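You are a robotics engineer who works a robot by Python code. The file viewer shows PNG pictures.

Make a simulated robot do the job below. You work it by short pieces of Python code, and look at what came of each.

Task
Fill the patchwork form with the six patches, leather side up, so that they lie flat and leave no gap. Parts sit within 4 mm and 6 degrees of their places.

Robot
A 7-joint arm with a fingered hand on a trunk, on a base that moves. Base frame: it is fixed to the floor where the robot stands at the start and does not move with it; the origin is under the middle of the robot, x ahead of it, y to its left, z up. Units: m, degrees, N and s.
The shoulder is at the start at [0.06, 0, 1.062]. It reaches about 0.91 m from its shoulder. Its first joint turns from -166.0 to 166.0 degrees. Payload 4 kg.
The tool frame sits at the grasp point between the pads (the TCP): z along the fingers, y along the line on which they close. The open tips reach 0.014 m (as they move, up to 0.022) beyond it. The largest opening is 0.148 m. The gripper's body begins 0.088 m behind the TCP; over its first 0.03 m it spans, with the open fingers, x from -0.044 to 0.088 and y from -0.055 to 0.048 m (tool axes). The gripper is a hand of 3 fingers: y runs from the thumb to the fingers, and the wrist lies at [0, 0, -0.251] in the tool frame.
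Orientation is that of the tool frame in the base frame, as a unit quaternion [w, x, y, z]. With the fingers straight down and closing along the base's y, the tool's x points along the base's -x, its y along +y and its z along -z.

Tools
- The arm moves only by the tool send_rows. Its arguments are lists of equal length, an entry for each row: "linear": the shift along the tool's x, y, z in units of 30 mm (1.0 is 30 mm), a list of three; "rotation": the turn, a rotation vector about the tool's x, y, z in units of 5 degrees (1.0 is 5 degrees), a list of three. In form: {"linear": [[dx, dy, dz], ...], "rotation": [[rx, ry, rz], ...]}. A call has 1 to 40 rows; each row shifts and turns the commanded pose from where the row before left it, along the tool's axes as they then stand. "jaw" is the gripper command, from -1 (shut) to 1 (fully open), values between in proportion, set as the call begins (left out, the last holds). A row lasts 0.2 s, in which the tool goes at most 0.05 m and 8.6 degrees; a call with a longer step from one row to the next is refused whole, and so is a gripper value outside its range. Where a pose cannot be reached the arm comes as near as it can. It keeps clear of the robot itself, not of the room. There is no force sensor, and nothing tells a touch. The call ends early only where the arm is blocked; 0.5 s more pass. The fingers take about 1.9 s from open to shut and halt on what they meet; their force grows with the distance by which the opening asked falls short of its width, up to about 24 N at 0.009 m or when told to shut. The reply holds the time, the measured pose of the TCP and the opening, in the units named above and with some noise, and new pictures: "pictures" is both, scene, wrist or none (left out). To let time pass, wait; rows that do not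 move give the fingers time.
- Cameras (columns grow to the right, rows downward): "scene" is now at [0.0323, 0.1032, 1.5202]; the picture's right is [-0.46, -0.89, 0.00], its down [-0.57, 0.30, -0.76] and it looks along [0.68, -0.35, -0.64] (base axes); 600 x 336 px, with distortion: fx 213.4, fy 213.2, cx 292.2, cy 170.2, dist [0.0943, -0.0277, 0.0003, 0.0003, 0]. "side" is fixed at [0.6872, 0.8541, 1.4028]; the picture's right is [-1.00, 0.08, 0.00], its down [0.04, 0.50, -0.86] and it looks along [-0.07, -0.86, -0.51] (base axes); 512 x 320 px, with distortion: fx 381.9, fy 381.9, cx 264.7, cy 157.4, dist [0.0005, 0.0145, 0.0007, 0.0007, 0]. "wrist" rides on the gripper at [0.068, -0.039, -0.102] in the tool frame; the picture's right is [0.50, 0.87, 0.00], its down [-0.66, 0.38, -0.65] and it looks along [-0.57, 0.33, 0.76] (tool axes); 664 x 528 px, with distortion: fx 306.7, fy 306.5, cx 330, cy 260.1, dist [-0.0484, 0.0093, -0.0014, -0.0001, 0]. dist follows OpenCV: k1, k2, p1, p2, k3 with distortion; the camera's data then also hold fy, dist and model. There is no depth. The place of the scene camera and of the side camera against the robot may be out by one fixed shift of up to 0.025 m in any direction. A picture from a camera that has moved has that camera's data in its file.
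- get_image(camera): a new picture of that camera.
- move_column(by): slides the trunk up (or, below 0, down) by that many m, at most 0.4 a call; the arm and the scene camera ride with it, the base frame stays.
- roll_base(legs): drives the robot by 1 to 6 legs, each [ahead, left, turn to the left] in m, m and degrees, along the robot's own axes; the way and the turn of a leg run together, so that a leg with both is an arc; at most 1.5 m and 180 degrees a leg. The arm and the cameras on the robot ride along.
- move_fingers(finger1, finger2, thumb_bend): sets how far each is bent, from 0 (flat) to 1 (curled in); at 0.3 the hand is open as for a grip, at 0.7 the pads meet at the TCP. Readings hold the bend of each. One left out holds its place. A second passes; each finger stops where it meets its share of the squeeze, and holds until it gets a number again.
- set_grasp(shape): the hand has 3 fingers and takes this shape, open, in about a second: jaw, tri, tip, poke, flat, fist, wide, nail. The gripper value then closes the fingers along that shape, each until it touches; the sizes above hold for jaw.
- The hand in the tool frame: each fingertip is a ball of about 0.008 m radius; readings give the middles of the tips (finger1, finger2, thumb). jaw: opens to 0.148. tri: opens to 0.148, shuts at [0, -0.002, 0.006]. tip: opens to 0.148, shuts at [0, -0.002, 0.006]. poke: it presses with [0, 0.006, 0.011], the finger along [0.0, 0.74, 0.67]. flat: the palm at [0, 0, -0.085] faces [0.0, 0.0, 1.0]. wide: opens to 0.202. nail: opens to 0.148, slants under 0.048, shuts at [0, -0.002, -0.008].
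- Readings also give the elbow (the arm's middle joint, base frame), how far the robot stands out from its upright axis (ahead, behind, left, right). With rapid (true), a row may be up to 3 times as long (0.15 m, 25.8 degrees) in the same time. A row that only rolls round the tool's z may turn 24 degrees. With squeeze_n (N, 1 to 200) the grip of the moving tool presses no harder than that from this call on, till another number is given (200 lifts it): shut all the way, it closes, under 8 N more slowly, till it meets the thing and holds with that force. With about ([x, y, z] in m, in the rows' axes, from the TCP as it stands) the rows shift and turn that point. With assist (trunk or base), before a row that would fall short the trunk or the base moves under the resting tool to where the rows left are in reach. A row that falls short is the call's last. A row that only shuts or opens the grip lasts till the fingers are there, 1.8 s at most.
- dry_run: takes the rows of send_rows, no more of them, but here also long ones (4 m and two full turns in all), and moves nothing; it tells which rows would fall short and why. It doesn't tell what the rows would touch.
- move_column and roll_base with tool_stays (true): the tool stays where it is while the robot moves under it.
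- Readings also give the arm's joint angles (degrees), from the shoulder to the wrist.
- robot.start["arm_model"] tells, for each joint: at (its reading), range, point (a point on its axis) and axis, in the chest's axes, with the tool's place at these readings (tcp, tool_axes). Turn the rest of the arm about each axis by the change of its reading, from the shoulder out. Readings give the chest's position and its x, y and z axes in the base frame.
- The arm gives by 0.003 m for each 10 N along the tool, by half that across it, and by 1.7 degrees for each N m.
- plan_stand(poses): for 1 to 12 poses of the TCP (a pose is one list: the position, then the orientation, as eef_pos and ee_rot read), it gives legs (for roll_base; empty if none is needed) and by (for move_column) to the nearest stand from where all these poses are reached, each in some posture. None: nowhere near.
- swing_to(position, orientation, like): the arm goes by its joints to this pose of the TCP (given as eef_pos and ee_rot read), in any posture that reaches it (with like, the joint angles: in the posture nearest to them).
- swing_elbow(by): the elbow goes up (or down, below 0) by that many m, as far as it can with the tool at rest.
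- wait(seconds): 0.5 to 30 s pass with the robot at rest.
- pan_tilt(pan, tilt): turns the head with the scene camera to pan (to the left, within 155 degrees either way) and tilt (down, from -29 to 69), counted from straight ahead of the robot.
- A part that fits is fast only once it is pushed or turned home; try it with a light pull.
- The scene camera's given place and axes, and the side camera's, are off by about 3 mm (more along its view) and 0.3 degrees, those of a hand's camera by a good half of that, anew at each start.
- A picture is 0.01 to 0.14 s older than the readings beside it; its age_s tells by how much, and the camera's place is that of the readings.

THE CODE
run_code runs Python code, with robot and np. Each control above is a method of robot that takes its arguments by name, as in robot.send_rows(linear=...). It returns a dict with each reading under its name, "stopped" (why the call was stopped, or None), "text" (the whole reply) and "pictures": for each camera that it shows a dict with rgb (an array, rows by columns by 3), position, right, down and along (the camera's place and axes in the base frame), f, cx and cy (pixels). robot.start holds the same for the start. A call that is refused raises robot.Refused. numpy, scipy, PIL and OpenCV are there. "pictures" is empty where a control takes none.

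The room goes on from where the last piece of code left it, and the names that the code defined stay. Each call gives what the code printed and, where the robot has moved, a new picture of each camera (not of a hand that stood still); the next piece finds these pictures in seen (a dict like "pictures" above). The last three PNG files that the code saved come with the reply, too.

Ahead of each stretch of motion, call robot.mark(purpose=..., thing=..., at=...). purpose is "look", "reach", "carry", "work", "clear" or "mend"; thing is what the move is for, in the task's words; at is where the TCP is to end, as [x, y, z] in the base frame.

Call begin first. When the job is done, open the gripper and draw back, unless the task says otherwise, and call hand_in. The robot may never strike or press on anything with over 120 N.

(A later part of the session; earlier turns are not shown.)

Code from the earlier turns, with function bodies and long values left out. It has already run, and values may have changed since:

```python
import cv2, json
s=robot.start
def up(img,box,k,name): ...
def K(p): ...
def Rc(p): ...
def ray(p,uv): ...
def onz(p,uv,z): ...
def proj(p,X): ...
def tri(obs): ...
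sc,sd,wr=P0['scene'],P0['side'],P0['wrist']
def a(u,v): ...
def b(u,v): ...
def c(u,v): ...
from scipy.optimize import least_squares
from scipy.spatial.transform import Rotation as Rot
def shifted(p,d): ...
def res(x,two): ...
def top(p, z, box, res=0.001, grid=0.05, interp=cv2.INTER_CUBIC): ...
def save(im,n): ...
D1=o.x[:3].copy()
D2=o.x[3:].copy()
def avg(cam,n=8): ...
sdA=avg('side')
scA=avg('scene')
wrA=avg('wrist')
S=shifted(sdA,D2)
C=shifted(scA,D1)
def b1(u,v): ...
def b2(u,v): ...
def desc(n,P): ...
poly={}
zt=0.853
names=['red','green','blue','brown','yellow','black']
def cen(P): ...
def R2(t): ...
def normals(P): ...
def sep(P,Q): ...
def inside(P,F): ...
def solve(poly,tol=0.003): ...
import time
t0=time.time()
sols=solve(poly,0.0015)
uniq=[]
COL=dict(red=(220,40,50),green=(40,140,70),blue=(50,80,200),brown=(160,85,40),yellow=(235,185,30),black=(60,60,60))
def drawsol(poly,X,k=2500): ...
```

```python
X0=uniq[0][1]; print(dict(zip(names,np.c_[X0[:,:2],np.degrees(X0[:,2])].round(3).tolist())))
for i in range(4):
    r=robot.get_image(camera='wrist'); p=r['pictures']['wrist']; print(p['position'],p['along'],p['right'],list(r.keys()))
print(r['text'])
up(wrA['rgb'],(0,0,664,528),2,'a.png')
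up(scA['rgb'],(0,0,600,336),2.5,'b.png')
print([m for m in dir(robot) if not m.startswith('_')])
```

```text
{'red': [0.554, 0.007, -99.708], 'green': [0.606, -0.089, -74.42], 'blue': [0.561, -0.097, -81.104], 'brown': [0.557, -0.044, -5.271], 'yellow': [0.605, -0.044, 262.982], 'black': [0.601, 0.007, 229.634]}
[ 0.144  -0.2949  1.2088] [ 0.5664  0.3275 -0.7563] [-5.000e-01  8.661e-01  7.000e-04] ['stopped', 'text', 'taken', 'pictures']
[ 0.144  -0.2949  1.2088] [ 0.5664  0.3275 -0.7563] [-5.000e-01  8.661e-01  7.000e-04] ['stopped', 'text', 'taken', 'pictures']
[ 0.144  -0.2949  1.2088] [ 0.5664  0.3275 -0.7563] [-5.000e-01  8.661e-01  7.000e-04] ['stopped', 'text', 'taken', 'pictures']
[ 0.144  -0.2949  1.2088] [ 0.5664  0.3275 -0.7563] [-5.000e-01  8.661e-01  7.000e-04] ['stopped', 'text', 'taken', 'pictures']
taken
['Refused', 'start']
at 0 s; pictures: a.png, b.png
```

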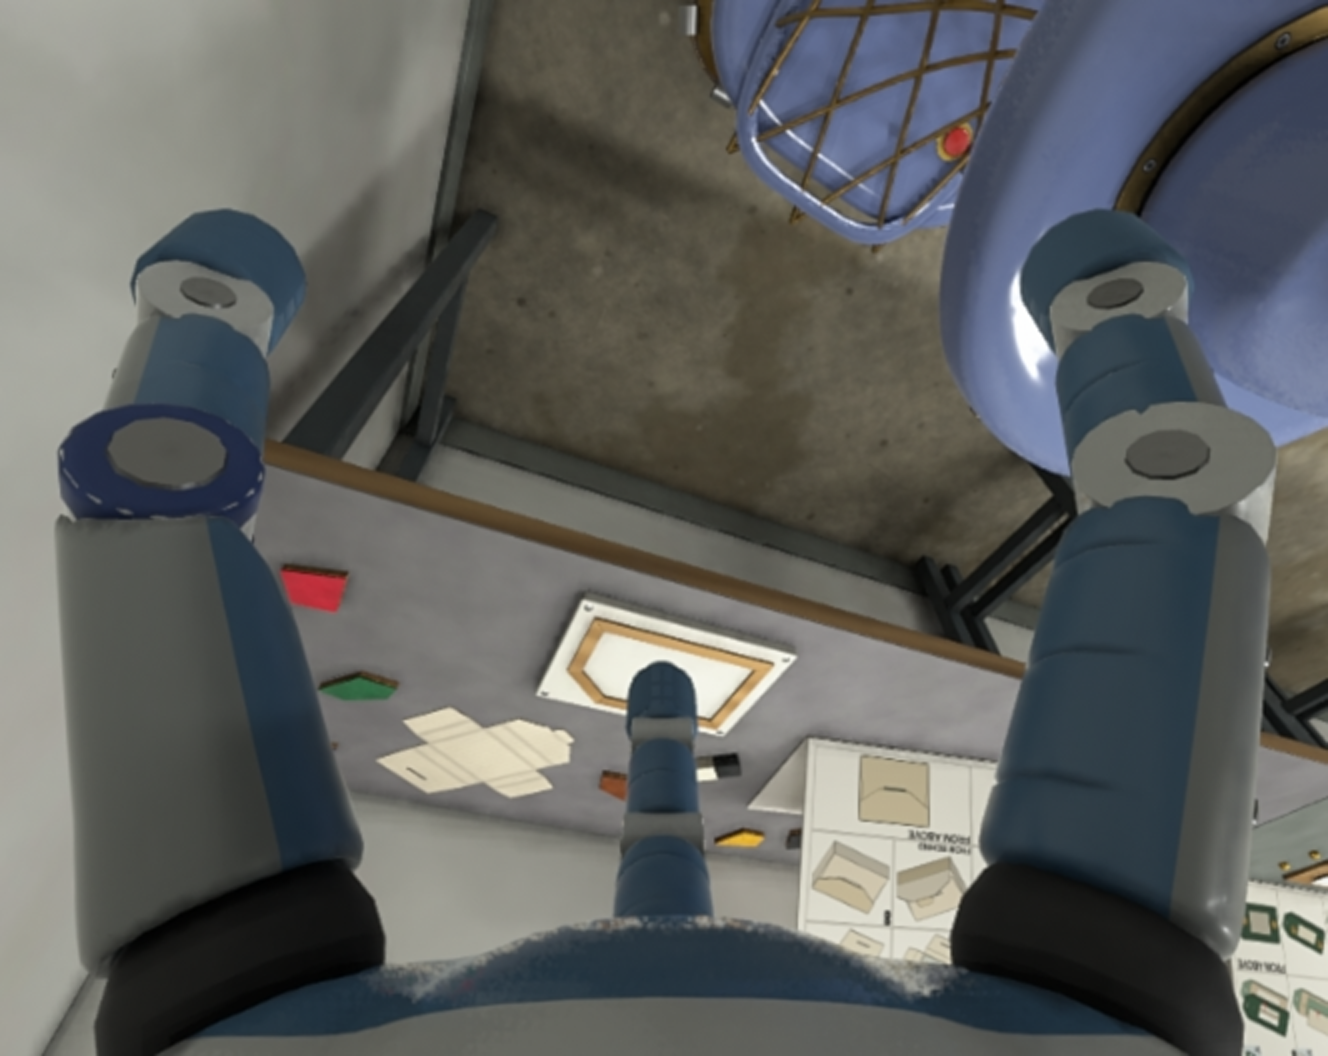

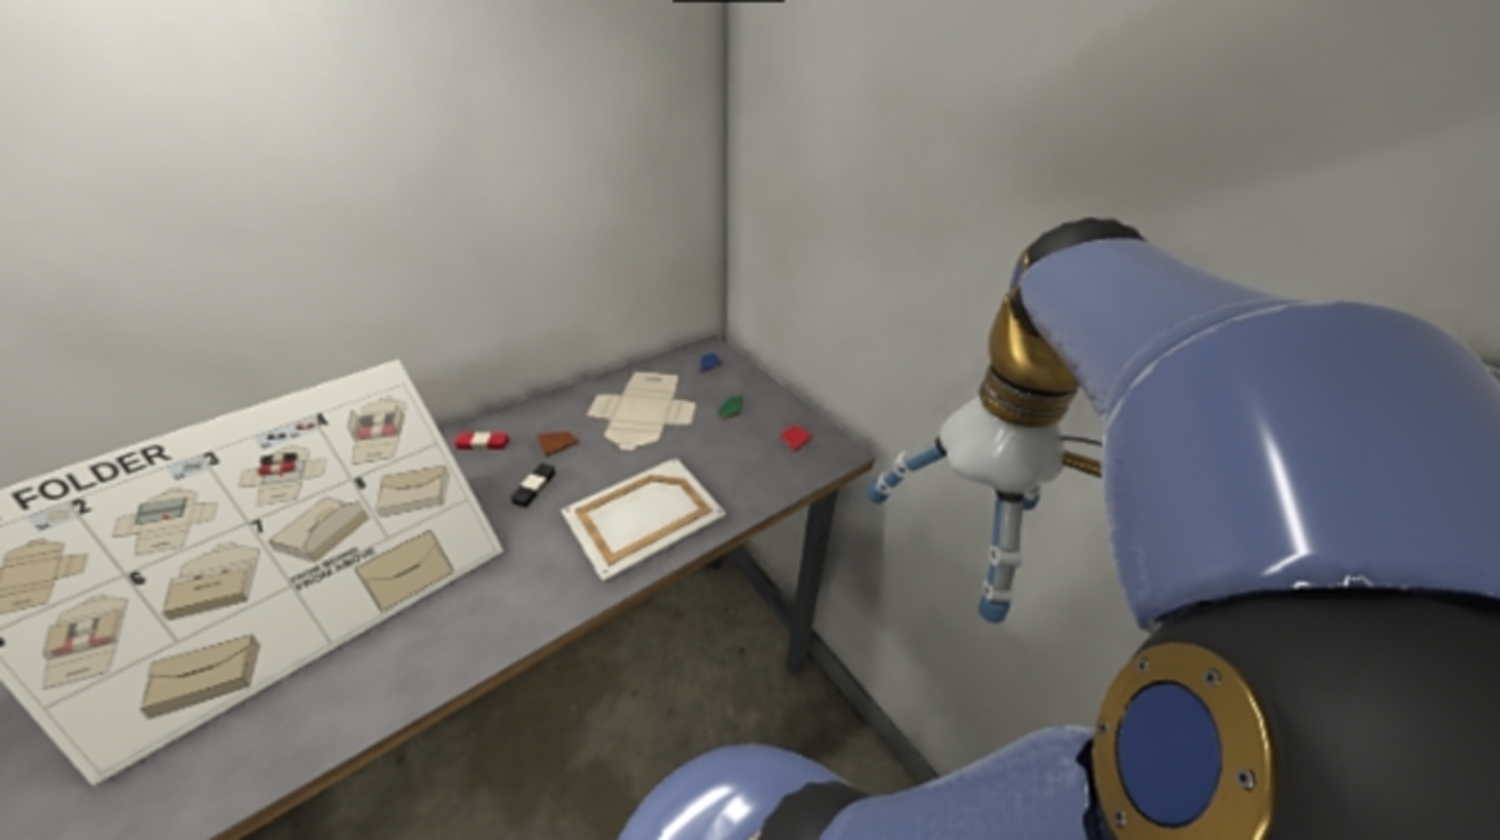

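```python
w=lambda u,v:[(u+.5)/2-.5,(v+.5)/2-.5]
print('right skirting floor',onz(wrA,[w(497,0),w(470,130),w(452,225)],0).round(3))
print('right skirting top .08',onz(wrA,[w(470,0),w(440,180)],0.08).round(3))
print('back skirting floor',onz(wrA,[w(460,420),w(700,490),w(915,565)],0).round(3))
print('legs',onz(wrA,[w(480,210),w(497,218),w(447,400),w(925,558),w(1070,480),w(1270,680)],0).round(3))
print('table edge',onz(wrA,[w(270,468),w(600,558),w(1020,676)],0.845).round(3))
print('base',onz(wrA,[w(875,250),w(795,222),w(730,152)],0.2).round(3),onz(wrA,[w(690,20),w(720,95)],0.1).round(3))
g=lambda u,v:[(u+.5)/2.5-.5,(v+.5)/2.5-.5]
print('scene table corners',onz(C,[g(722,337),g(876,457),g(215,838),g(450,418)],0.845).round(3))
h=lambda u,v:[(u+.5)/3-.5,(v+.5)/3-.5]
print('side table corners',onz(S,[h(391,346),h(829,311),h(265,950),h(1230,955)],0.845).round(3))
# vertical wall corner
for z in (0.9,1.0,1.1,1.2):
    print(z,onz(C,[g(725,y) for y in (300,)],z).round(3))
d1=ray(C,[g(726,100)])[0]; d2=ray(S,[h(350,130)])[0]
t=np.linalg.solve(np.c_[d1[:2],-d2[:2]],S['position'][:2]-C['position'][:2]); print('wall corner',C['position']+d1*t[0],S['position']+d2*t[1])
save(top(wrA,0.0,(-0.2,1.2,-0.7,1.2),0.002,0.1),'a.png')
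```

```text
right skirting floor [[ 0.262 -0.515  0.   ]
 [ 0.45  -0.492  0.   ]
 [ 0.614 -0.47   0.   ]]
right skirting top .08 [[ 0.273 -0.534  0.08 ]
 [ 0.524 -0.499  0.08 ]]
back skirting floor [[ 1.015 -0.322  0.   ]
 [ 0.912  0.263  0.   ]
 [ 0.835  0.93   0.   ]]
legs [[ 0.563 -0.433  0.   ]
 [ 0.561 -0.401  0.   ]
 [ 0.979 -0.364  0.   ]
 [ 0.801  0.934  0.   ]
 [ 0.418  1.054  0.   ]
 [ 0.617  2.497  0.   ]]
table edge [[ 0.517 -0.414  0.845]
 [ 0.477 -0.16   0.845]
 [ 0.415  0.29   0.845]]
base [[ 0.236  0.153  0.2  ]
 [ 0.268  0.017  0.2  ]
 [ 0.239 -0.123  0.2  ]] [[ 0.137 -0.249  0.1  ]
 [ 0.192 -0.162  0.1  ]]
scene table corners [[ 1.025 -0.402  0.845]
 [ 0.519 -0.462  0.845]
 [ 0.392  0.468  0.845]
 [ 0.989  0.206  0.845]]
side table corners [[ 1.041 -0.394  0.845]
 [ 0.523 -0.457  0.845]
 [ 0.931  0.428  0.845]
 [ 0.404  0.475  0.845]]
0.9 [[ 1.096 -0.447  0.9  ]]
1.0 [[ 0.919 -0.358  1.   ]]
1.1 [[ 0.743 -0.27   1.1  ]]
1.2 [[ 0.567 -0.182  1.2  ]]
wall corner [ 1.05043016 -0.42967839  1.32230908] [ 1.05043016 -0.42967839  1.08378869]
at 0 s; pictures: a.png
```

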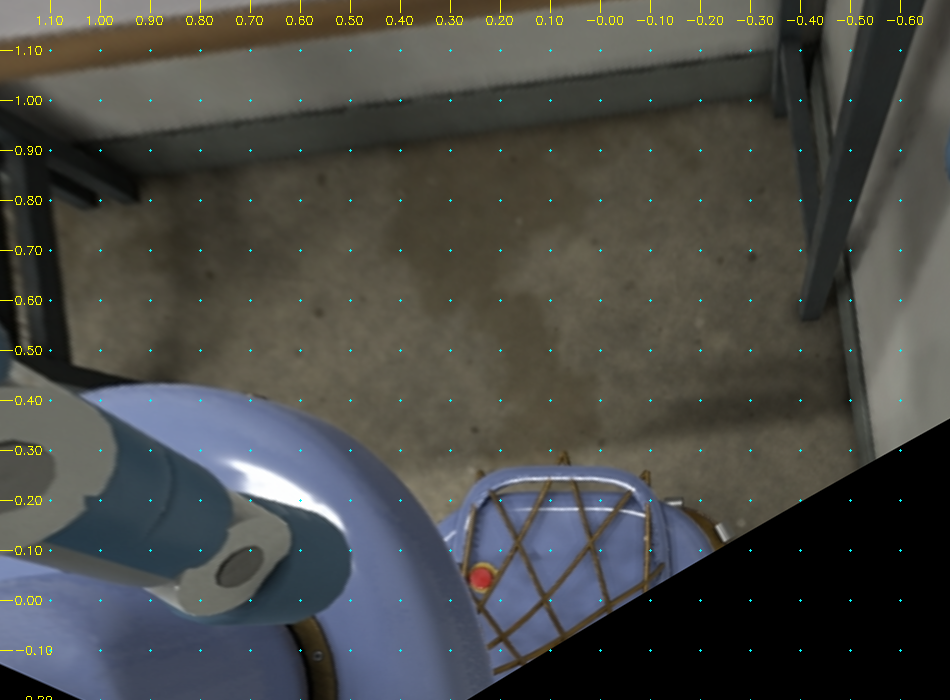

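```python
ptsW=[w(940,300),w(960,392),w(1000,442),w(1060,473),w(1275,441),w(1328,420),w(972,160),w(1045,5),w(950,225)]
ptsS=[h(1201,500),h(1215,450),h(1260,412),h(1230,568),h(1300,618),h(1400,652),h(1530,667)]
def resd(x):
    cx,a_,b_,z0,r=x; th=np.linspace(0,2*np.pi,1500); Cc=np.c_[cx+a_*np.cos(th),b_*np.sin(th),np.full(len(th),z0)]
    out=[]
    for p,pts in((wrA,ptsW),(S,ptsS)):
        for d in ray(p,pts):
            v=Cc-p['position']; out.append(np.linalg.norm(np.cross(v,d),axis=1).min()-r)
    return out
o2=least_squares(resd,[0,0.15,0.15,0.86,0.05]); print(o2.x.round(3),np.round(o2.fun,3))
AM=s['arm_model']
def fk(q,chest=np.zeros(3),hd=0):
    T=np.eye(4); T[:3,:3]=Rot.from_euler('z',hd,degrees=True).as_matrix(); T[:3,3]=chest; pts=[];axs=[]
    for i in range(7):
        ax=np.array(AM['axis'][i]);ax=ax/np.linalg.norm(ax);pt=np.array(AM['point'][i])
        pts.append(T[:3,:3]@pt+T[:3,3]);axs.append(T[:3,:3]@ax)
        R=Rot.from_rotvec(ax*np.radians(q[i]-AM['at'][i])).as_matrix(); M=np.eye(4);M[:3,:3]=R;M[:3,3]=pt-R@pt;T=T@M
    return T[:3,:3]@np.array(AM['tcp'])+T[:3,3],T[:3,:3]@np.array(AM['tool_axes']).T,np.array(pts),np.array(axs)
tcp,Rt,pts,axs=fk(s['joint angles'],np.array(s['chest position']))
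im=cv2.resize(scA['rgb'],None,fx=2.5,fy=2.5,interpolation=cv2.INTER_CUBIC)
for t_,r_ in [(0,0.04),(0.05,0.04),(0.1,0.045),(0.15,0.05),(0.2,0.05)]:
    X=pts[5]-axs[4]*t_; uv=proj(C,X)[0]; 
    v=X-C['position']; v/=np.linalg.norm(v); e1=np.cross(v,[0,0,1]);e1/=np.linalg.norm(e1);e2=np.cross(v,e1)
    th=np.linspace(0,6.283,40); cv2.polylines(im,[((proj(C,X+r_*(np.outer(np.cos(th),e1)+np.outer(np.sin(th),e2)))+.5)*2.5).astype(np.int32)],True,(255,255,0),1)
save(im[150:700,800:],'a.png')
poly['red']=desc('red',[(0.652,-0.338),(0.600,-0.339),(0.6195,-0.3905),(0.6605,-0.3775)])
def dist_poly(P,q):
    best=None
    for i in range(len(P)):
        A=P[i];B=P[(i+1)%len(P)];e=B-A;L=np.linalg.norm(e);t=np.clip((q-A)@e/L**2,0,1);c_=A+t*e;d=np.linalg.norm(q-c_)
        if best is None or d<best[0]: best=(d,i,c_,min(t,1-t)*L)
    if ((q-P)*normals(P)).sum(1).max()<0: return (-best[0],)+best[1:]
    return best
from scipy.optimize import brentq
def contact(P,c_,ang,rb=0.0078):
    d=np.array([np.cos(ang),np.sin(ang)]); r=brentq(lambda r: dist_poly(P,c_+d*r)[0]-rb,0,0.1)
    _,i,cp,cd=dist_poly(P,c_+d*r); n=(c_+d*r-cp)/rb
    return r,np.degrees(np.arctan2(d[0]*n[1]-d[1]*n[0],d@n)),cd,i
FA=np.radians([150,30,-90])
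def grasp(P,psi):
    c0=cen(P)
    f=lambda x:np.diff([contact(P,c0+x/1000,np.radians(psi)+a_)[0] for a_ in FA])*1000
    o=least_squares(f,[0,0],bounds=(-14,14)); c_=c0+o.x/1000
    return c_,[contact(P,c_,np.radians(psi)+a_) for a_ in FA],o.cost
for n in names:
    print(n)
    for psi in range(0,120,10):
        c_,cs,cost=grasp(poly[n],psi)
        if cost<0.1 and min(k[2] for k in cs)>0.003: print('  ',psi,((c_-cen(poly[n]))*1000).round(1),'r %.1f'%(cs[0][0]*1e3),'mis',[round(k[1]) for k in cs],'corner',[round(k[2]*1e3) for k in cs],'edge',[k[3] for k in cs])
```

```text
[-0.988  1.076  0.068  0.843  0.127] [-0.011  0.005  0.014  0.017  0.005  0.005 -0.021 -0.018 -0.019  0.005
 -0.004 -0.022  0.004  0.002  0.015  0.023]
red area 2214 c [ 0.633  -0.3612]
   v [ 0.652 -0.338] ang 101.0 edge 52.0 dir -178.9
   v [ 0.6   -0.339] ang 70.4 edge 55.1 dir -69.3
   v [ 0.6195 -0.3905] ang 93.1 edge 43.0 dir 17.6
   v [ 0.6605 -0.3775] ang 95.4 edge 40.4 dir 102.1
red
   40 [ 3.4 -0.7] r 33.2 mis [11, 21, -22] corner [27, 5, 7] edge [1, 0, 2]
   80 [ 1.1 -2.2] r 34.4 mis [-29, -19, 22] corner [4, 21, 7] edge [1, 0, 3]
green
   0 [-6.9  2.2] r 29.2 mis [31, 3, -36] corner [16, 21, 27] edge [0, 3, 1]
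   10 [-4.  -3.4] r 29.9 mis [21, -7, -46] corner [12, 22, 22] edge [0, 3, 1]
   50 [ 9.6 -7.9] r 30.5 mis [34, -47, 32] corner [12, 15, 13] edge [1, 3, 2]
   80 [-4.7 10. ] r 31.5 mis [4, -27, 43] corner [5, 8, 14] edge [1, 4, 3]
   110 [-9.9  7.6] r 29.4 mis [-26, 41, 13] corner [17, 6, 20] edge [1, 0, 3]
blue
   0 [-3.5  0.8] r 30.4 mis [38, 30, -3] corner [17, 8, 13] edge [0, 3, 1]
   10 [-1.5 -1.5] r 29.0 mis [28, 20, -13] corner [25, 10, 20] edge [0, 3, 1]
   20 [ 0.4 -3.6] r 28.6 mis [18, 10, -23] corner [24, 12, 14] edge [0, 3, 1]
   30 [ 2.4 -5.7] r 29.0 mis [8, 0, -33] corner [17, 14, 7] edge [0, 3, 1]
   110 [-5.8  3.3] r 33.0 mis [7, 48, 40] corner [5, 8, 5] edge [1, 0, 3]
brown
   50 [1.  0.8] r 32.5 mis [-9, 10, 21] corner [29, 26, 6] edge [0, 3, 2]
   60 [-0.6  0.5] r 32.2 mis [-19, 0, 11] corner [23, 28, 11] edge [0, 3, 2]
   70 [-2.2  0.2] r 33.0 mis [-29, -10, 1] corner [18, 20, 16] edge [0, 3, 2]
   80 [-3.9 -0.2] r 34.9 mis [-39, -20, -9] corner [12, 12, 21] edge [0, 3, 2]
   90 [-5.9 -0.6] r 38.3 mis [-49, -30, -19] corner [5, 3, 24] edge [0, 3, 2]
yellow
   10 [-3.6  0.7] r 30.4 mis [22, -18, -27] corner [10, 13, 29] edge [1, 3, 2]
   20 [-1.  -2.3] r 31.3 mis [12, -28, -37] corner [17, 11, 21] edge [1, 3, 2]
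   30 [ 1.8 -5.6] r 33.3 mis [2, -38, -47] corner [8, 10, 11] edge [1, 3, 2]
   80 [-2.1  2.3] r 31.7 mis [23, -6, 32] corner [3, 14, 26] edge [2, 0, 3]
   90 [-4.4  3.8] r 30.7 mis [13, -16, 22] corner [6, 7, 31] edge [2, 0, 3]
black
   10 [-1.2 -1.3] r 34.9 mis [-23, 1, 22] corner [13, 28, 6] edge [0, 3, 2]
   20 [-2.8  0.4] r 35.4 mis [-33, -9, 12] corner [7, 20, 12] edge [0, 3, 2]
at 0 s; pictures: a.png
```

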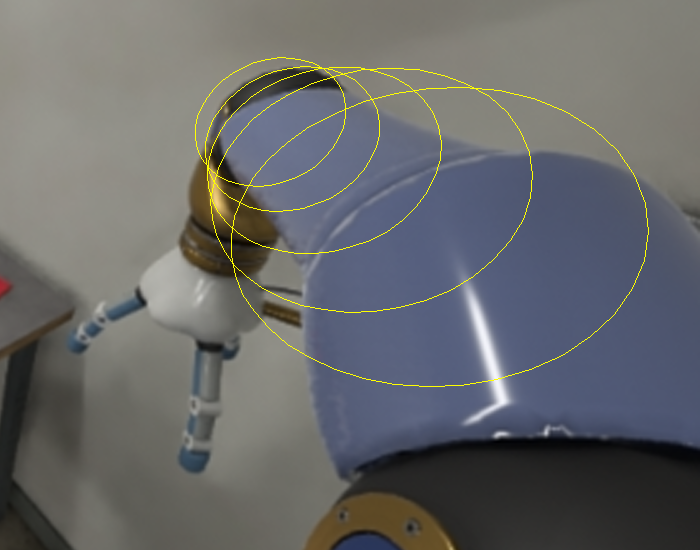

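```python
def resd(x):
    cx,cy,a_,b_,z0,r=x; th=np.linspace(0,2*np.pi,1500); 
    rr=np.linspace(0,1,1)[:,None]*0+1
    Cc=np.c_[cx+a_*np.cos(th),cy+b_*np.sin(th),np.full(len(th),z0)]
    out=[]
    for p,pts in((wrA,ptsW),(S,ptsS)):
        for d in ray(p,pts):
            v=Cc-p['position']; out.append(np.linalg.norm(np.cross(v,d),axis=1).min()-r)
    return out
for x0 in ([0,0,0.15,0.15,0.86,0.05],[0.03,0,0.12,0.2,0.82,0.05],[0.03,0,0.12,0.2,0.9,0.04]):
    o2=least_squares(resd,x0,bounds=([-.1,-.03,.05,.05,.7,.02],[.1,.03,.3,.3,1,.09])); print(o2.x.round(3),np.round(o2.fun,3))
for z in (0.8,0.85,0.9):
    print(z,'W',onz(wrA,ptsW,z)[:,:2].round(3).tolist()); print('  S',onz(S,ptsS,z)[:,:2].round(3).tolist())
```

```text
[-0.1    0.03   0.239  0.087  0.839  0.09 ] [-0.002 -0.001  0.001  0.004 -0.     0.    -0.002 -0.002 -0.002  0.002
  0.002 -0.003 -0.003 -0.002  0.004  0.005]
[0.057 0.03  0.156 0.184 0.828 0.02 ] [-0.013 -0.009  0.002  0.008  0.004  0.006  0.003 -0.001 -0.003 -0.008
 -0.015 -0.004  0.005  0.005 -0.001 -0.003]
[0.057 0.03  0.156 0.184 0.828 0.02 ] [-0.013 -0.009  0.002  0.009  0.004  0.006  0.003 -0.001 -0.003 -0.008
 -0.015 -0.004  0.005  0.005 -0.001 -0.003]
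0.8 W [[0.183, -0.052], [0.226, 0.014], [0.241, 0.077], [0.236, 0.147], [0.122, 0.278], [0.089, 0.296], [0.112, -0.099], [0.041, -0.122], [0.145, -0.083]]
  S [[0.2, -0.056], [0.146, -0.152], [0.062, -0.233], [0.219, 0.058], [0.19, 0.133], [0.131, 0.182], [0.04, 0.208]]
0.85 W [[0.179, -0.082], [0.216, -0.024], [0.23, 0.032], [0.225, 0.093], [0.125, 0.208], [0.096, 0.224], [0.116, -0.123], [0.054, -0.143], [0.145, -0.109]]
  S [[0.24, 0.022], [0.191, -0.066], [0.114, -0.14], [0.258, 0.126], [0.232, 0.195], [0.177, 0.24], [0.094, 0.264]]
0.9 W [[0.174, -0.112], [0.206, -0.062], [0.218, -0.014], [0.214, 0.039], [0.128, 0.138], [0.102, 0.151], [0.12, -0.147], [0.066, -0.164], [0.145, -0.135]]
  S [[0.281, 0.1], [0.236, 0.02], [0.166, -0.047], [0.296, 0.195], [0.273, 0.257], [0.223, 0.298], [0.147, 0.319]]
at 0 s; pictures: none, as the robot has not moved
```

```python
R0=np.diag([-1.,1,-1])
def Rpsi(psi): return Rot.from_euler('z',psi,degrees=True).as_matrix()@R0
def q2R(q): return Rot.from_quat([q[1],q[2],q[3],q[0]]).as_matrix()
def R2q(R):
    q=Rot.from_matrix(R).as_quat(); return [q[3],q[0],q[1],q[2]]
def psi_of(R):
    M=R@R0; return np.degrees(np.arctan2(M[1,0]-M[0,1],M[0,0]+M[1,1]))
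def rows_from(poses,p0,Rs):
    lin=[];rot=[];p=np.array(p0);R=Rs
    for pn,Rn in poses:
        lin.append((R.T@(pn-p)/0.03).tolist()); rot.append((np.degrees(Rot.from_matrix(R.T@Rn).as_rotvec())/5).tolist()); p=pn;R=Rn
    return lin,rot
from scipy.ndimage import gaussian_filter1d
def path(p0,psi0,wps,v=0.04,wz=8.0,rnd=0.0):
    # wps: list of (pos,psi[,v]); smooth speed along the polyline with rounded corners
    Q=[np.r_[p0,psi0]]+[np.r_[w_[0],w_[1]] for w_ in wps]; dense=[Q[0]]
    for k,w_ in enumerate(wps):
        vv=w_[2] if len(w_)>2 else v
        n=max(np.linalg.norm(Q[k+1][:3]-Q[k][:3])/vv,abs(Q[k+1][3]-Q[k][3])/wz,0.05); m=int(np.ceil(n*20))
        dense+=[Q[k]+(Q[k+1]-Q[k])*(i+1)/m for i in range(m)]
    pad=24
    dense=np.array([dense[0]]*pad+dense+[dense[-1]]*pad)
    from scipy.ndimage import uniform_filter1d
    dense=uniform_filter1d(dense,2*pad-7,axis=0,mode='nearest')[3:-3]
    N=int(np.ceil((len(dense)-1)/20)); idx=np.linspace(0,len(dense)-1,N+1)[1:]
    out=np.array([np.interp(idx,np.arange(len(dense)),dense[:,k]) for k in range(4)]).T
    out[-1]=Q[-1]
    return [(o_[:3],Rpsi(o_[3])) for o_ in out]
LOG=[]; VIEWS={}
class St: pass
st=St(); st.p=np.array(s['eef_pos']); st.psi=0.0; st.R=Rpsi(0); st.r=s
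def show(r):
    R=q2R(r['ee_rot'])
    print('t',r['t'],'stop',r['stopped'],'pos',r['eef_pos'],'psi %.2f'%psi_of(R),'z',R[:,2].round(4),'gap',r['finger_gap'],'bend',r['bend'],'\n  q',r['joint angles'],'base',r['robot x, y, heading'],'chest',r['chest position'],'elbow',r['elbow'])
    st.r=r; LOG.append({k:v for k,v in r.items() if k!='pictures'})
def go(wps,jaw=None,dry=False,v=0.04,**kw):
    ps=path(st.p,st.psi,wps,v); lin,rot=rows_from(ps,st.p,st.R)
    if dry: 
        r=robot.dry_run(linear=lin,rotation=rot); print(len(lin),r['text']); return r
    if jaw is not None: kw['jaw']=float(jaw)
    r=robot.send_rows(linear=lin,rotation=rot,**kw)
    st.p,st.R=ps[-1]; st.psi=wps[-1][1]; show(r); print('  rows',len(lin),'meas-cmd mm',((np.array(r['eef_pos'])-st.p)*1e3).round(1))
    if r['stopped']: print(r['text'])
    return r
U=np.array([np.cos(np.radians(7.2)),np.sin(np.radians(7.2))]);Vv=np.array([-U[1],U[0]])
print(0.21*U-0.205*Vv)
print(robot.plan_stand(poses=[[0.931,-0.327,0.867]+R2q(Rpsi(-100)),[0.633,-0.361,0.867]+R2q(Rpsi(-40)),[0.554,0.007,0.877]+R2q(Rpsi(-140)),[0.606,-0.089,0.877]+R2q(Rpsi(-140))])['text'])
go([([0.37,-0.17,1.0],-47)],dry=True)
```

```text
[ 0.2340374  -0.17706353]
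legs: [[0.3, -0.225, 0.0]]
by: -0.1
8 every row is in reach
fingertips at the last pose, as now bent (base frame): [[0.353, -0.089, 0.994], [0.45, -0.193, 0.994], [0.311, -0.225, 0.994]]
at 0 s; pictures: scene, wrist, side
```

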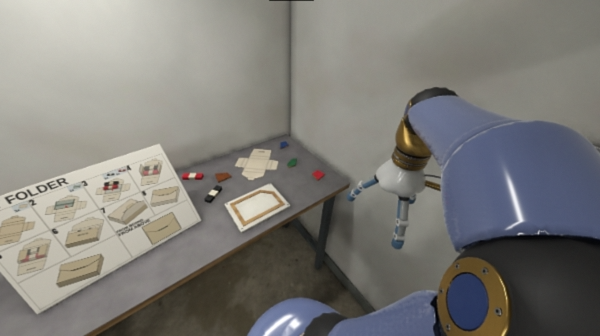

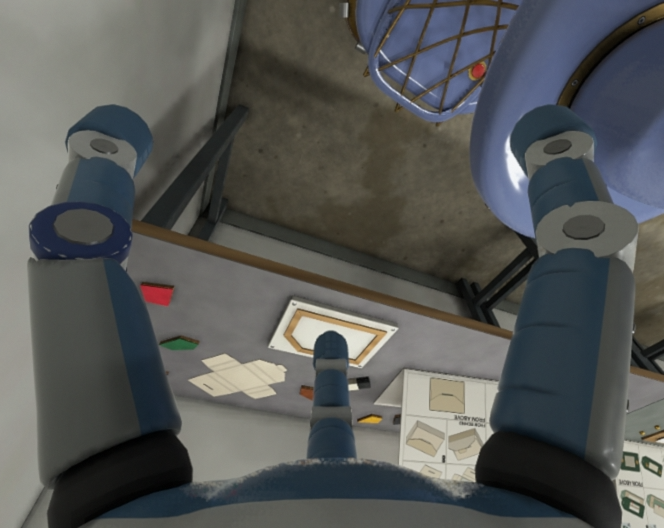

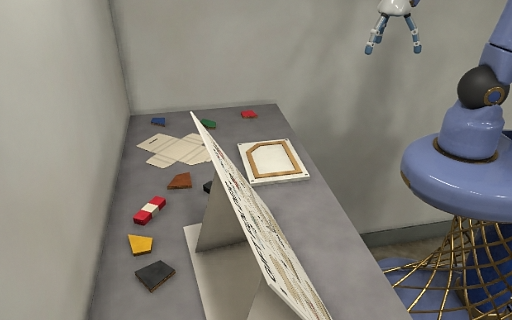

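```python
robot.mark(purpose="reach",thing="red patch",at=[0.633,-0.361,0.868])
r=robot.move_column(by=0.085,tool_stays=True); show(r)
st.p=np.array(r['eef_pos'])
r=go([([0.385,-0.15,0.99],-30)],jaw=0.0)
print(r['text'])
```

```text
t 1.9 stop None pos [0.2124, -0.2555, 1.1077] psi 0.00 z [ 0.002  0.    -1.   ] gap 0.1481 bend [0.3, 0.3, 0.3] 
  q [2.9, -10.9, -50.4, 126.1, -9.6, 61.2, -138.2] base [0.0035, -0.0015, -0.1] chest [-0.0002, -0.0, 1.1469] elbow [0.0198, -0.0271, 1.4836]
t 4.0 stop None pos [0.3854, -0.1471, 0.9883] psi -30.02 z [-0.0053  0.0035 -1.    ] gap 0.072 bend [0.51, 0.52, 0.5] 
  q [-7.3, 17.7, -35.7, 125.0, 15.5, 41.9, -98.8] base [0.0035, -0.0015, -0.1] chest [-0.0003, -0.0, 1.1468] elbow [0.1934, -0.006, 1.4594]
  rows 8 meas-cmd mm [ 0.4  2.9 -1.7]
t: 4.0
eef_pos: [0.3854, -0.1471, 0.9883]
ee_rot: [-0.003, 0.259, 0.966, 0.001]
finger_gap: 0.072
shape: jaw
bend: [0.51, 0.52, 0.5]
fingertips: [[0.0374, 0.0213, 0.006], [-0.0364, 0.0214, 0.006], [-0.0009, -0.0444, 0.006]]
joint angles: [-7.3, 17.7, -35.7, 125.0, 15.5, 41.9, -98.8]
elbow: [0.1934, -0.006, 1.4594]
joints allow a turn about the tool's z of: [320.0, -80.0]
trunk travel left (down, up): [-0.582, 0.008]
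robot x, y, heading: [0.0035, -0.0015, -0.1]
stands out: [0.461, 0.285, 0.31, 0.261]
chest position: [-0.0003, -0.0, 1.1468]
chest axes: [[1.0, 0.0, 0.0], [0.0, 1.0, 0.0], [0.0, 0.0, 1.0]]
head pan, tilt: [-27.3, 40.2]
at 4 s; pictures: scene, wrist, side
```

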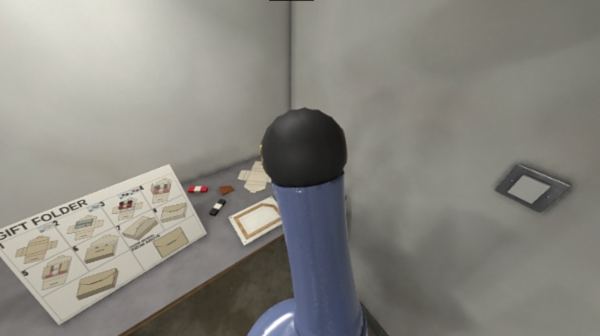

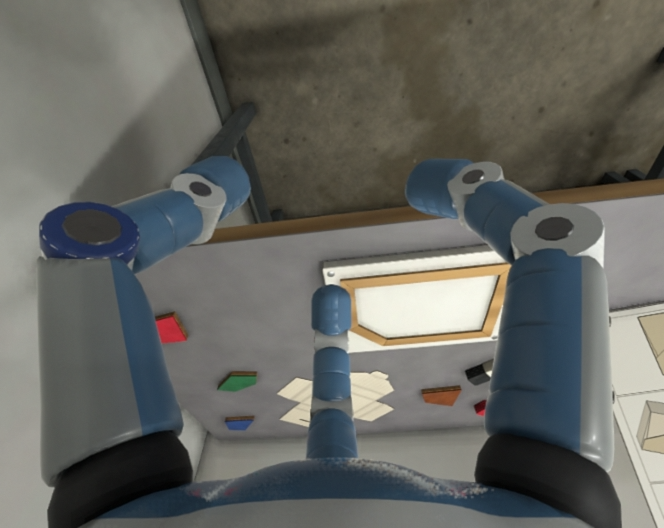

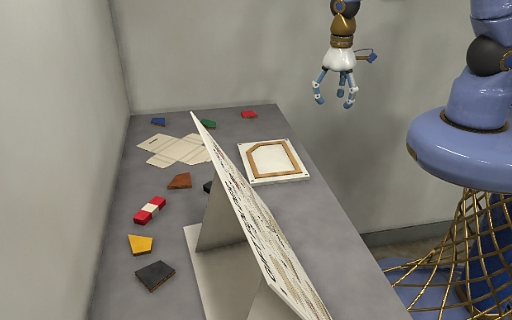

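```python
def snap(name,n=8,cam='wrist'):
    ims=[];pos=[]
    for i in range(n):
        p=robot.get_image(camera=cam)['pictures'][cam]; ims.append(p['rgb'].astype(np.float32)); pos.append(p['position'])
    q=dict(p); q['f32']=np.mean(ims,0); q['rgb']=np.clip(q['f32']+.5,0,255).astype(np.uint8)
    q['r']={k:v for k,v in st.r.items() if k!='pictures'}; q['cmd']=(st.p.copy(),st.psi)
    VIEWS[name]=q; return q
wrA['r']=s; VIEWS['w0']=wrA
p=snap('w1'); print(p['position'],seen['wrist']['position'],r['eef_pos']+q2R(r['ee_rot'])@[0.068,-0.039,-0.102])
for L in [s]+LOG:
    t_,R_,_,_=fk(L['joint angles'],np.array(L['chest position'])); print((t_-L['eef_pos']).round(4),R_[:,2].round(4),psi_of(R_).round(2))
sd1=snap('s1',4,'side'); up(sd1['rgb'],(280,0,512,240),4,'a.png')
save(top(p,0.854,(0.47,1.0,-0.42,0.12),0.0005,0.05),'b.png')
```

```text
[ 0.3068 -0.1466  1.0924] [ 0.3068 -0.1466  1.0924] [ 0.30754966 -0.14720681  1.09071247]
[ 0.0005  0.0013 -0.0006] [-0.0011  0.0014 -1.    ] -0.03
[ 0.0015  0.0011 -0.0004] [ 1.e-04 -9.e-04 -1.e+00] 0.07
[-0.0011  0.0002  0.0008] [-0.0052  0.0038 -1.    ] -30.02
at 4 s; pictures: a.png, b.png
```

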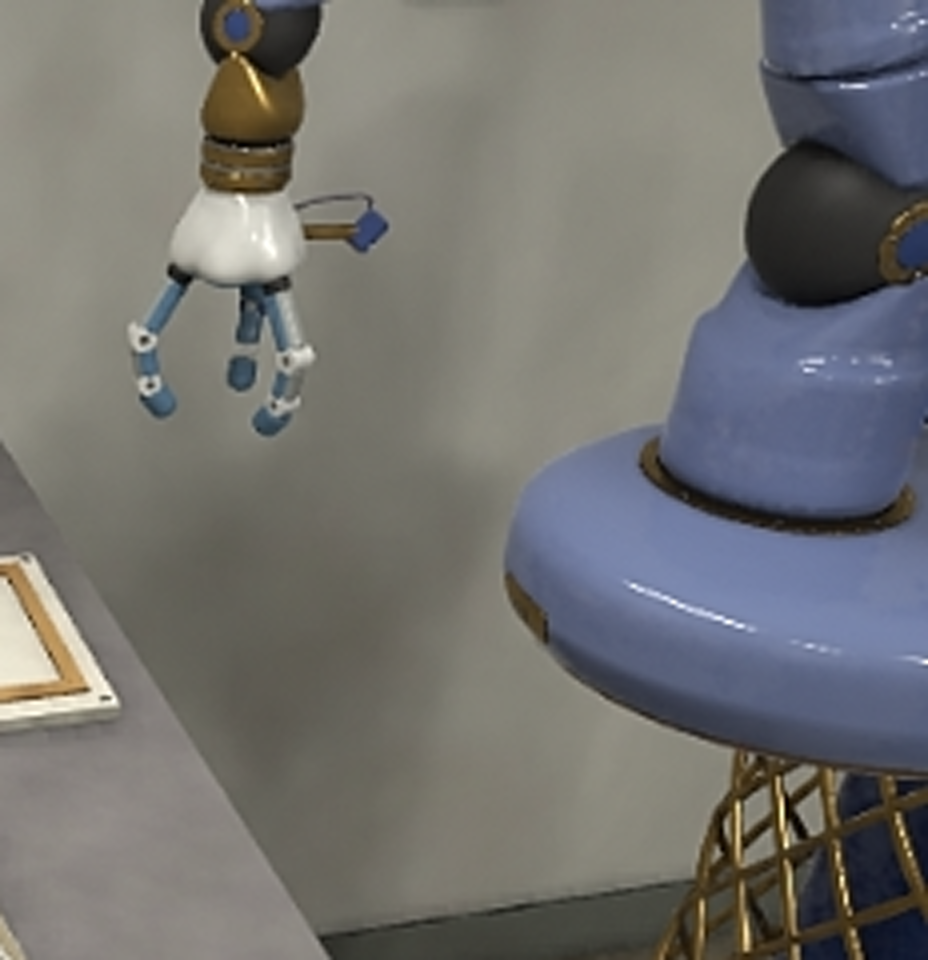

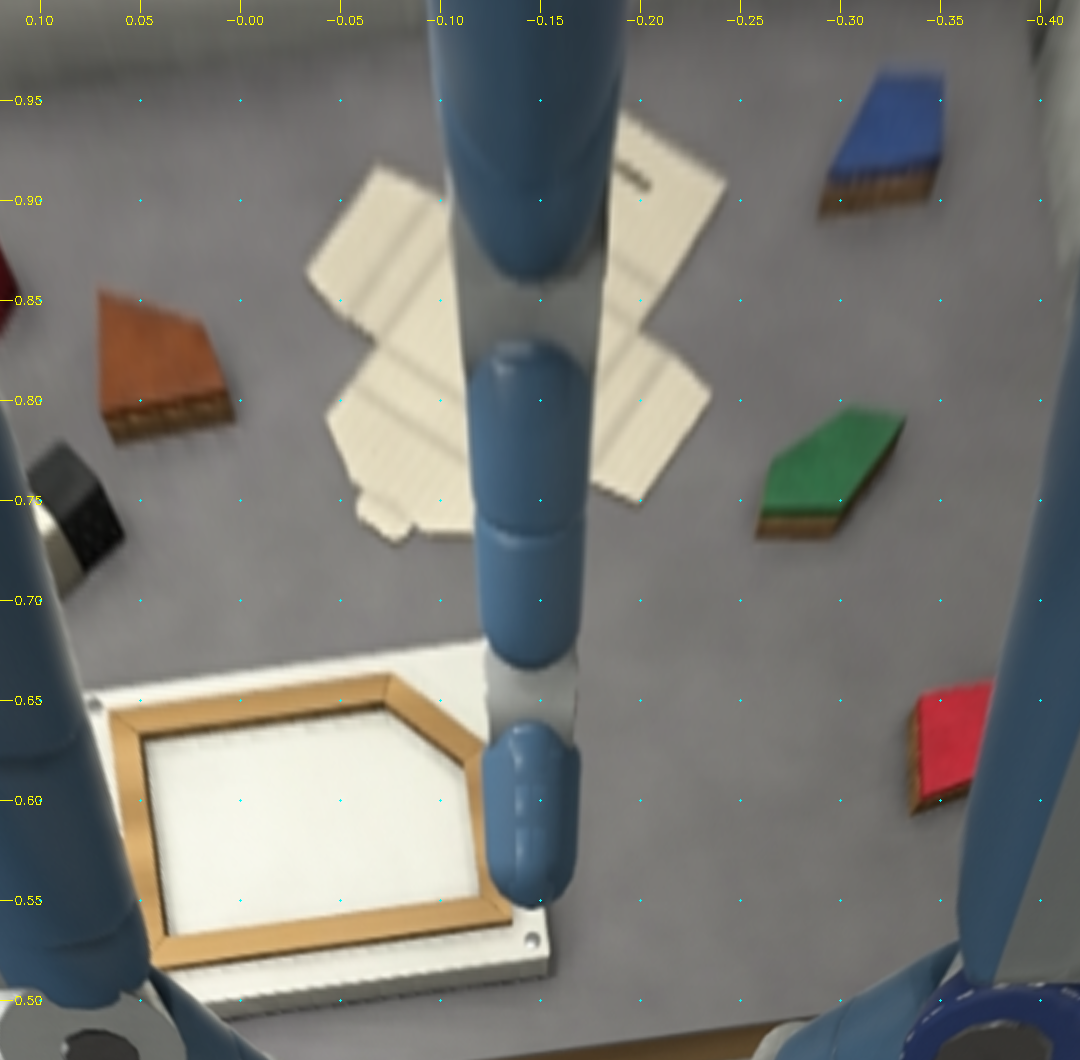

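```python
r=robot.roll_base(legs=[[0.227,-0.186,7.2]]); show(r); print(r['text'])
st.p=np.array(r['eef_pos']); st.psi=psi_of(q2R(r['ee_rot'])); st.R=Rpsi(st.psi)
p=snap('w2'); print(p['position'],r['eef_pos']+q2R(r['ee_rot'])@[0.068,-0.039,-0.102])
save(top(p,0.854,(0.55,1.0,-0.42,0.12),0.0005,0.05),'b.png')
```

```text
t 6.4 stop None pos [0.6411, -0.2714, 0.9886] psi -22.60 z [-0.0016  0.0024 -1.    ] gap 0.0741 bend [0.5, 0.51, 0.5] 
  q [-7.2, 17.7, -35.6, 124.9, 15.6, 41.8, -98.9] base [0.2397, -0.1722, 7.4] chest [0.2409, -0.1757, 1.1463] elbow [0.4336, -0.1582, 1.4598]
t: 6.4
eef_pos: [0.6411, -0.2714, 0.9886]
ee_rot: [-0.001, 0.196, 0.981, 0.001]
finger_gap: 0.0741
shape: jaw
bend: [0.5, 0.51, 0.5]
fingertips: [[0.0394, 0.0225, 0.0063], [-0.039, 0.0221, 0.006], [-0.0009, -0.0444, 0.006]]
joint angles: [-7.2, 17.7, -35.6, 124.9, 15.6, 41.8, -98.9]
elbow: [0.4336, -0.1582, 1.4598]
trunk travel left (down, up): [-0.582, 0.008]
robot x, y, heading: [0.2397, -0.1722, 7.4]
stands out: [0.463, 0.302, 0.309, 0.288]
chest position: [0.2409, -0.1757, 1.1463]
chest axes: [[0.9919, 0.1271, -0.0003], [-0.1271, 0.9919, 0.0002], [0.0003, -0.0002, 1.0]]
head pan, tilt: [-27.3, 40.2]
[ 0.5642 -0.2826  1.091 ] [ 0.56349473 -0.28151668  1.09069836]
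at 6 s; pictures: scene, wrist, side, b.png
```

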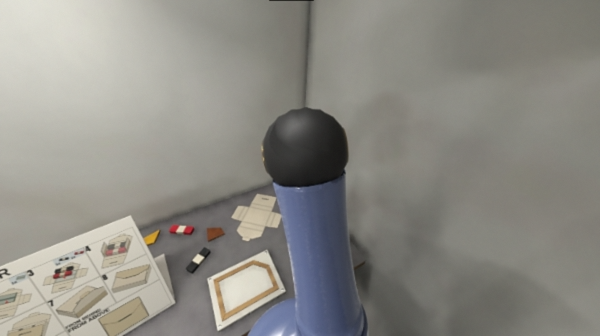

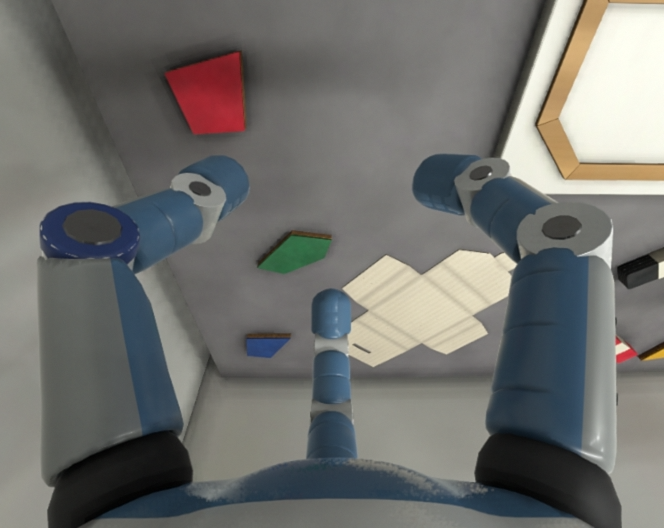

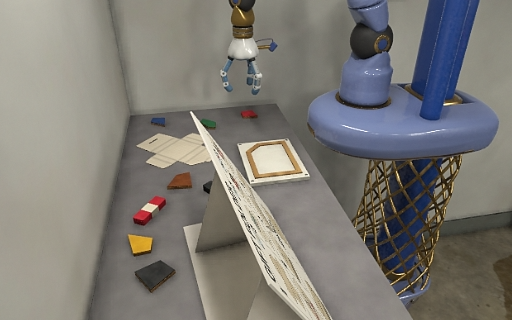

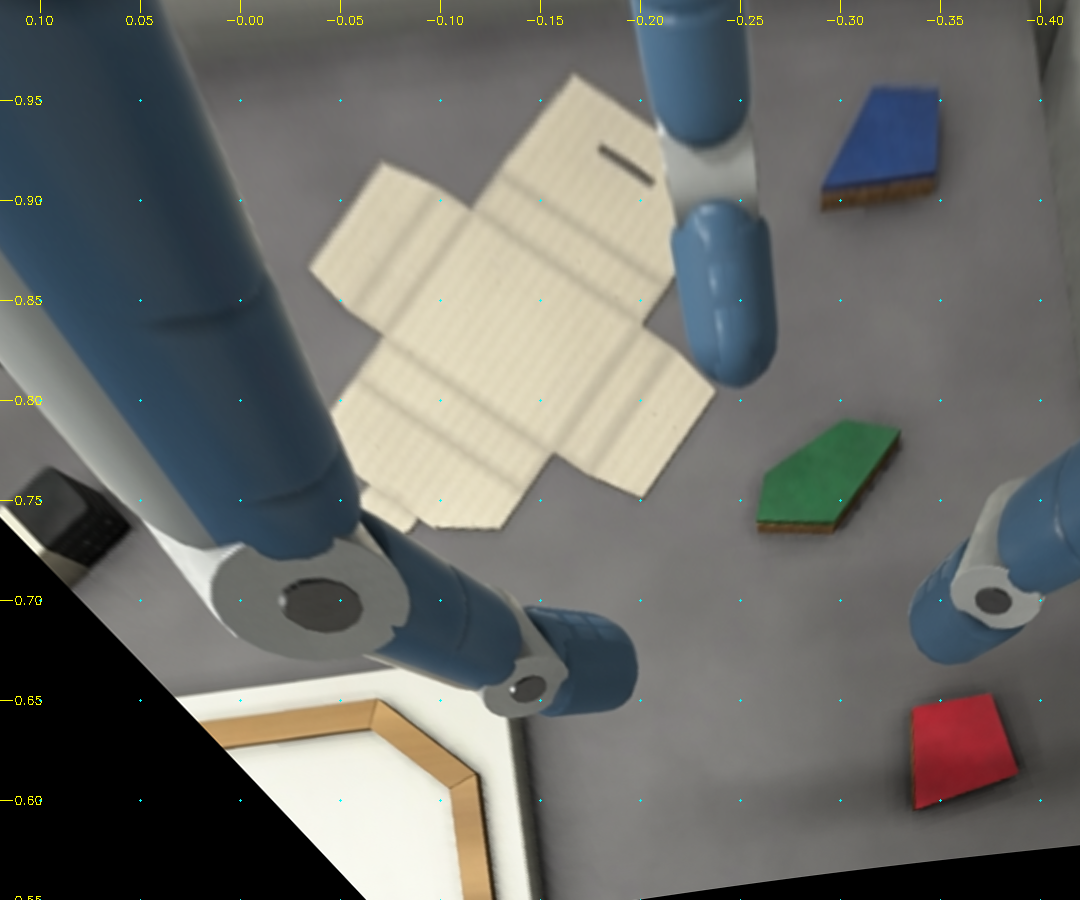

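```python
up(VIEWS['w2']['rgb'],(150,35,350,285),4,'a.png')
up(VIEWS['w2']['rgb'],(480,0,664,210),5,'b.png')
up(VIEWS['w1']['rgb'],(300,235,530,365),6,'c.png')
```

```text
at 6 s; pictures: a.png, b.png, c.png
```

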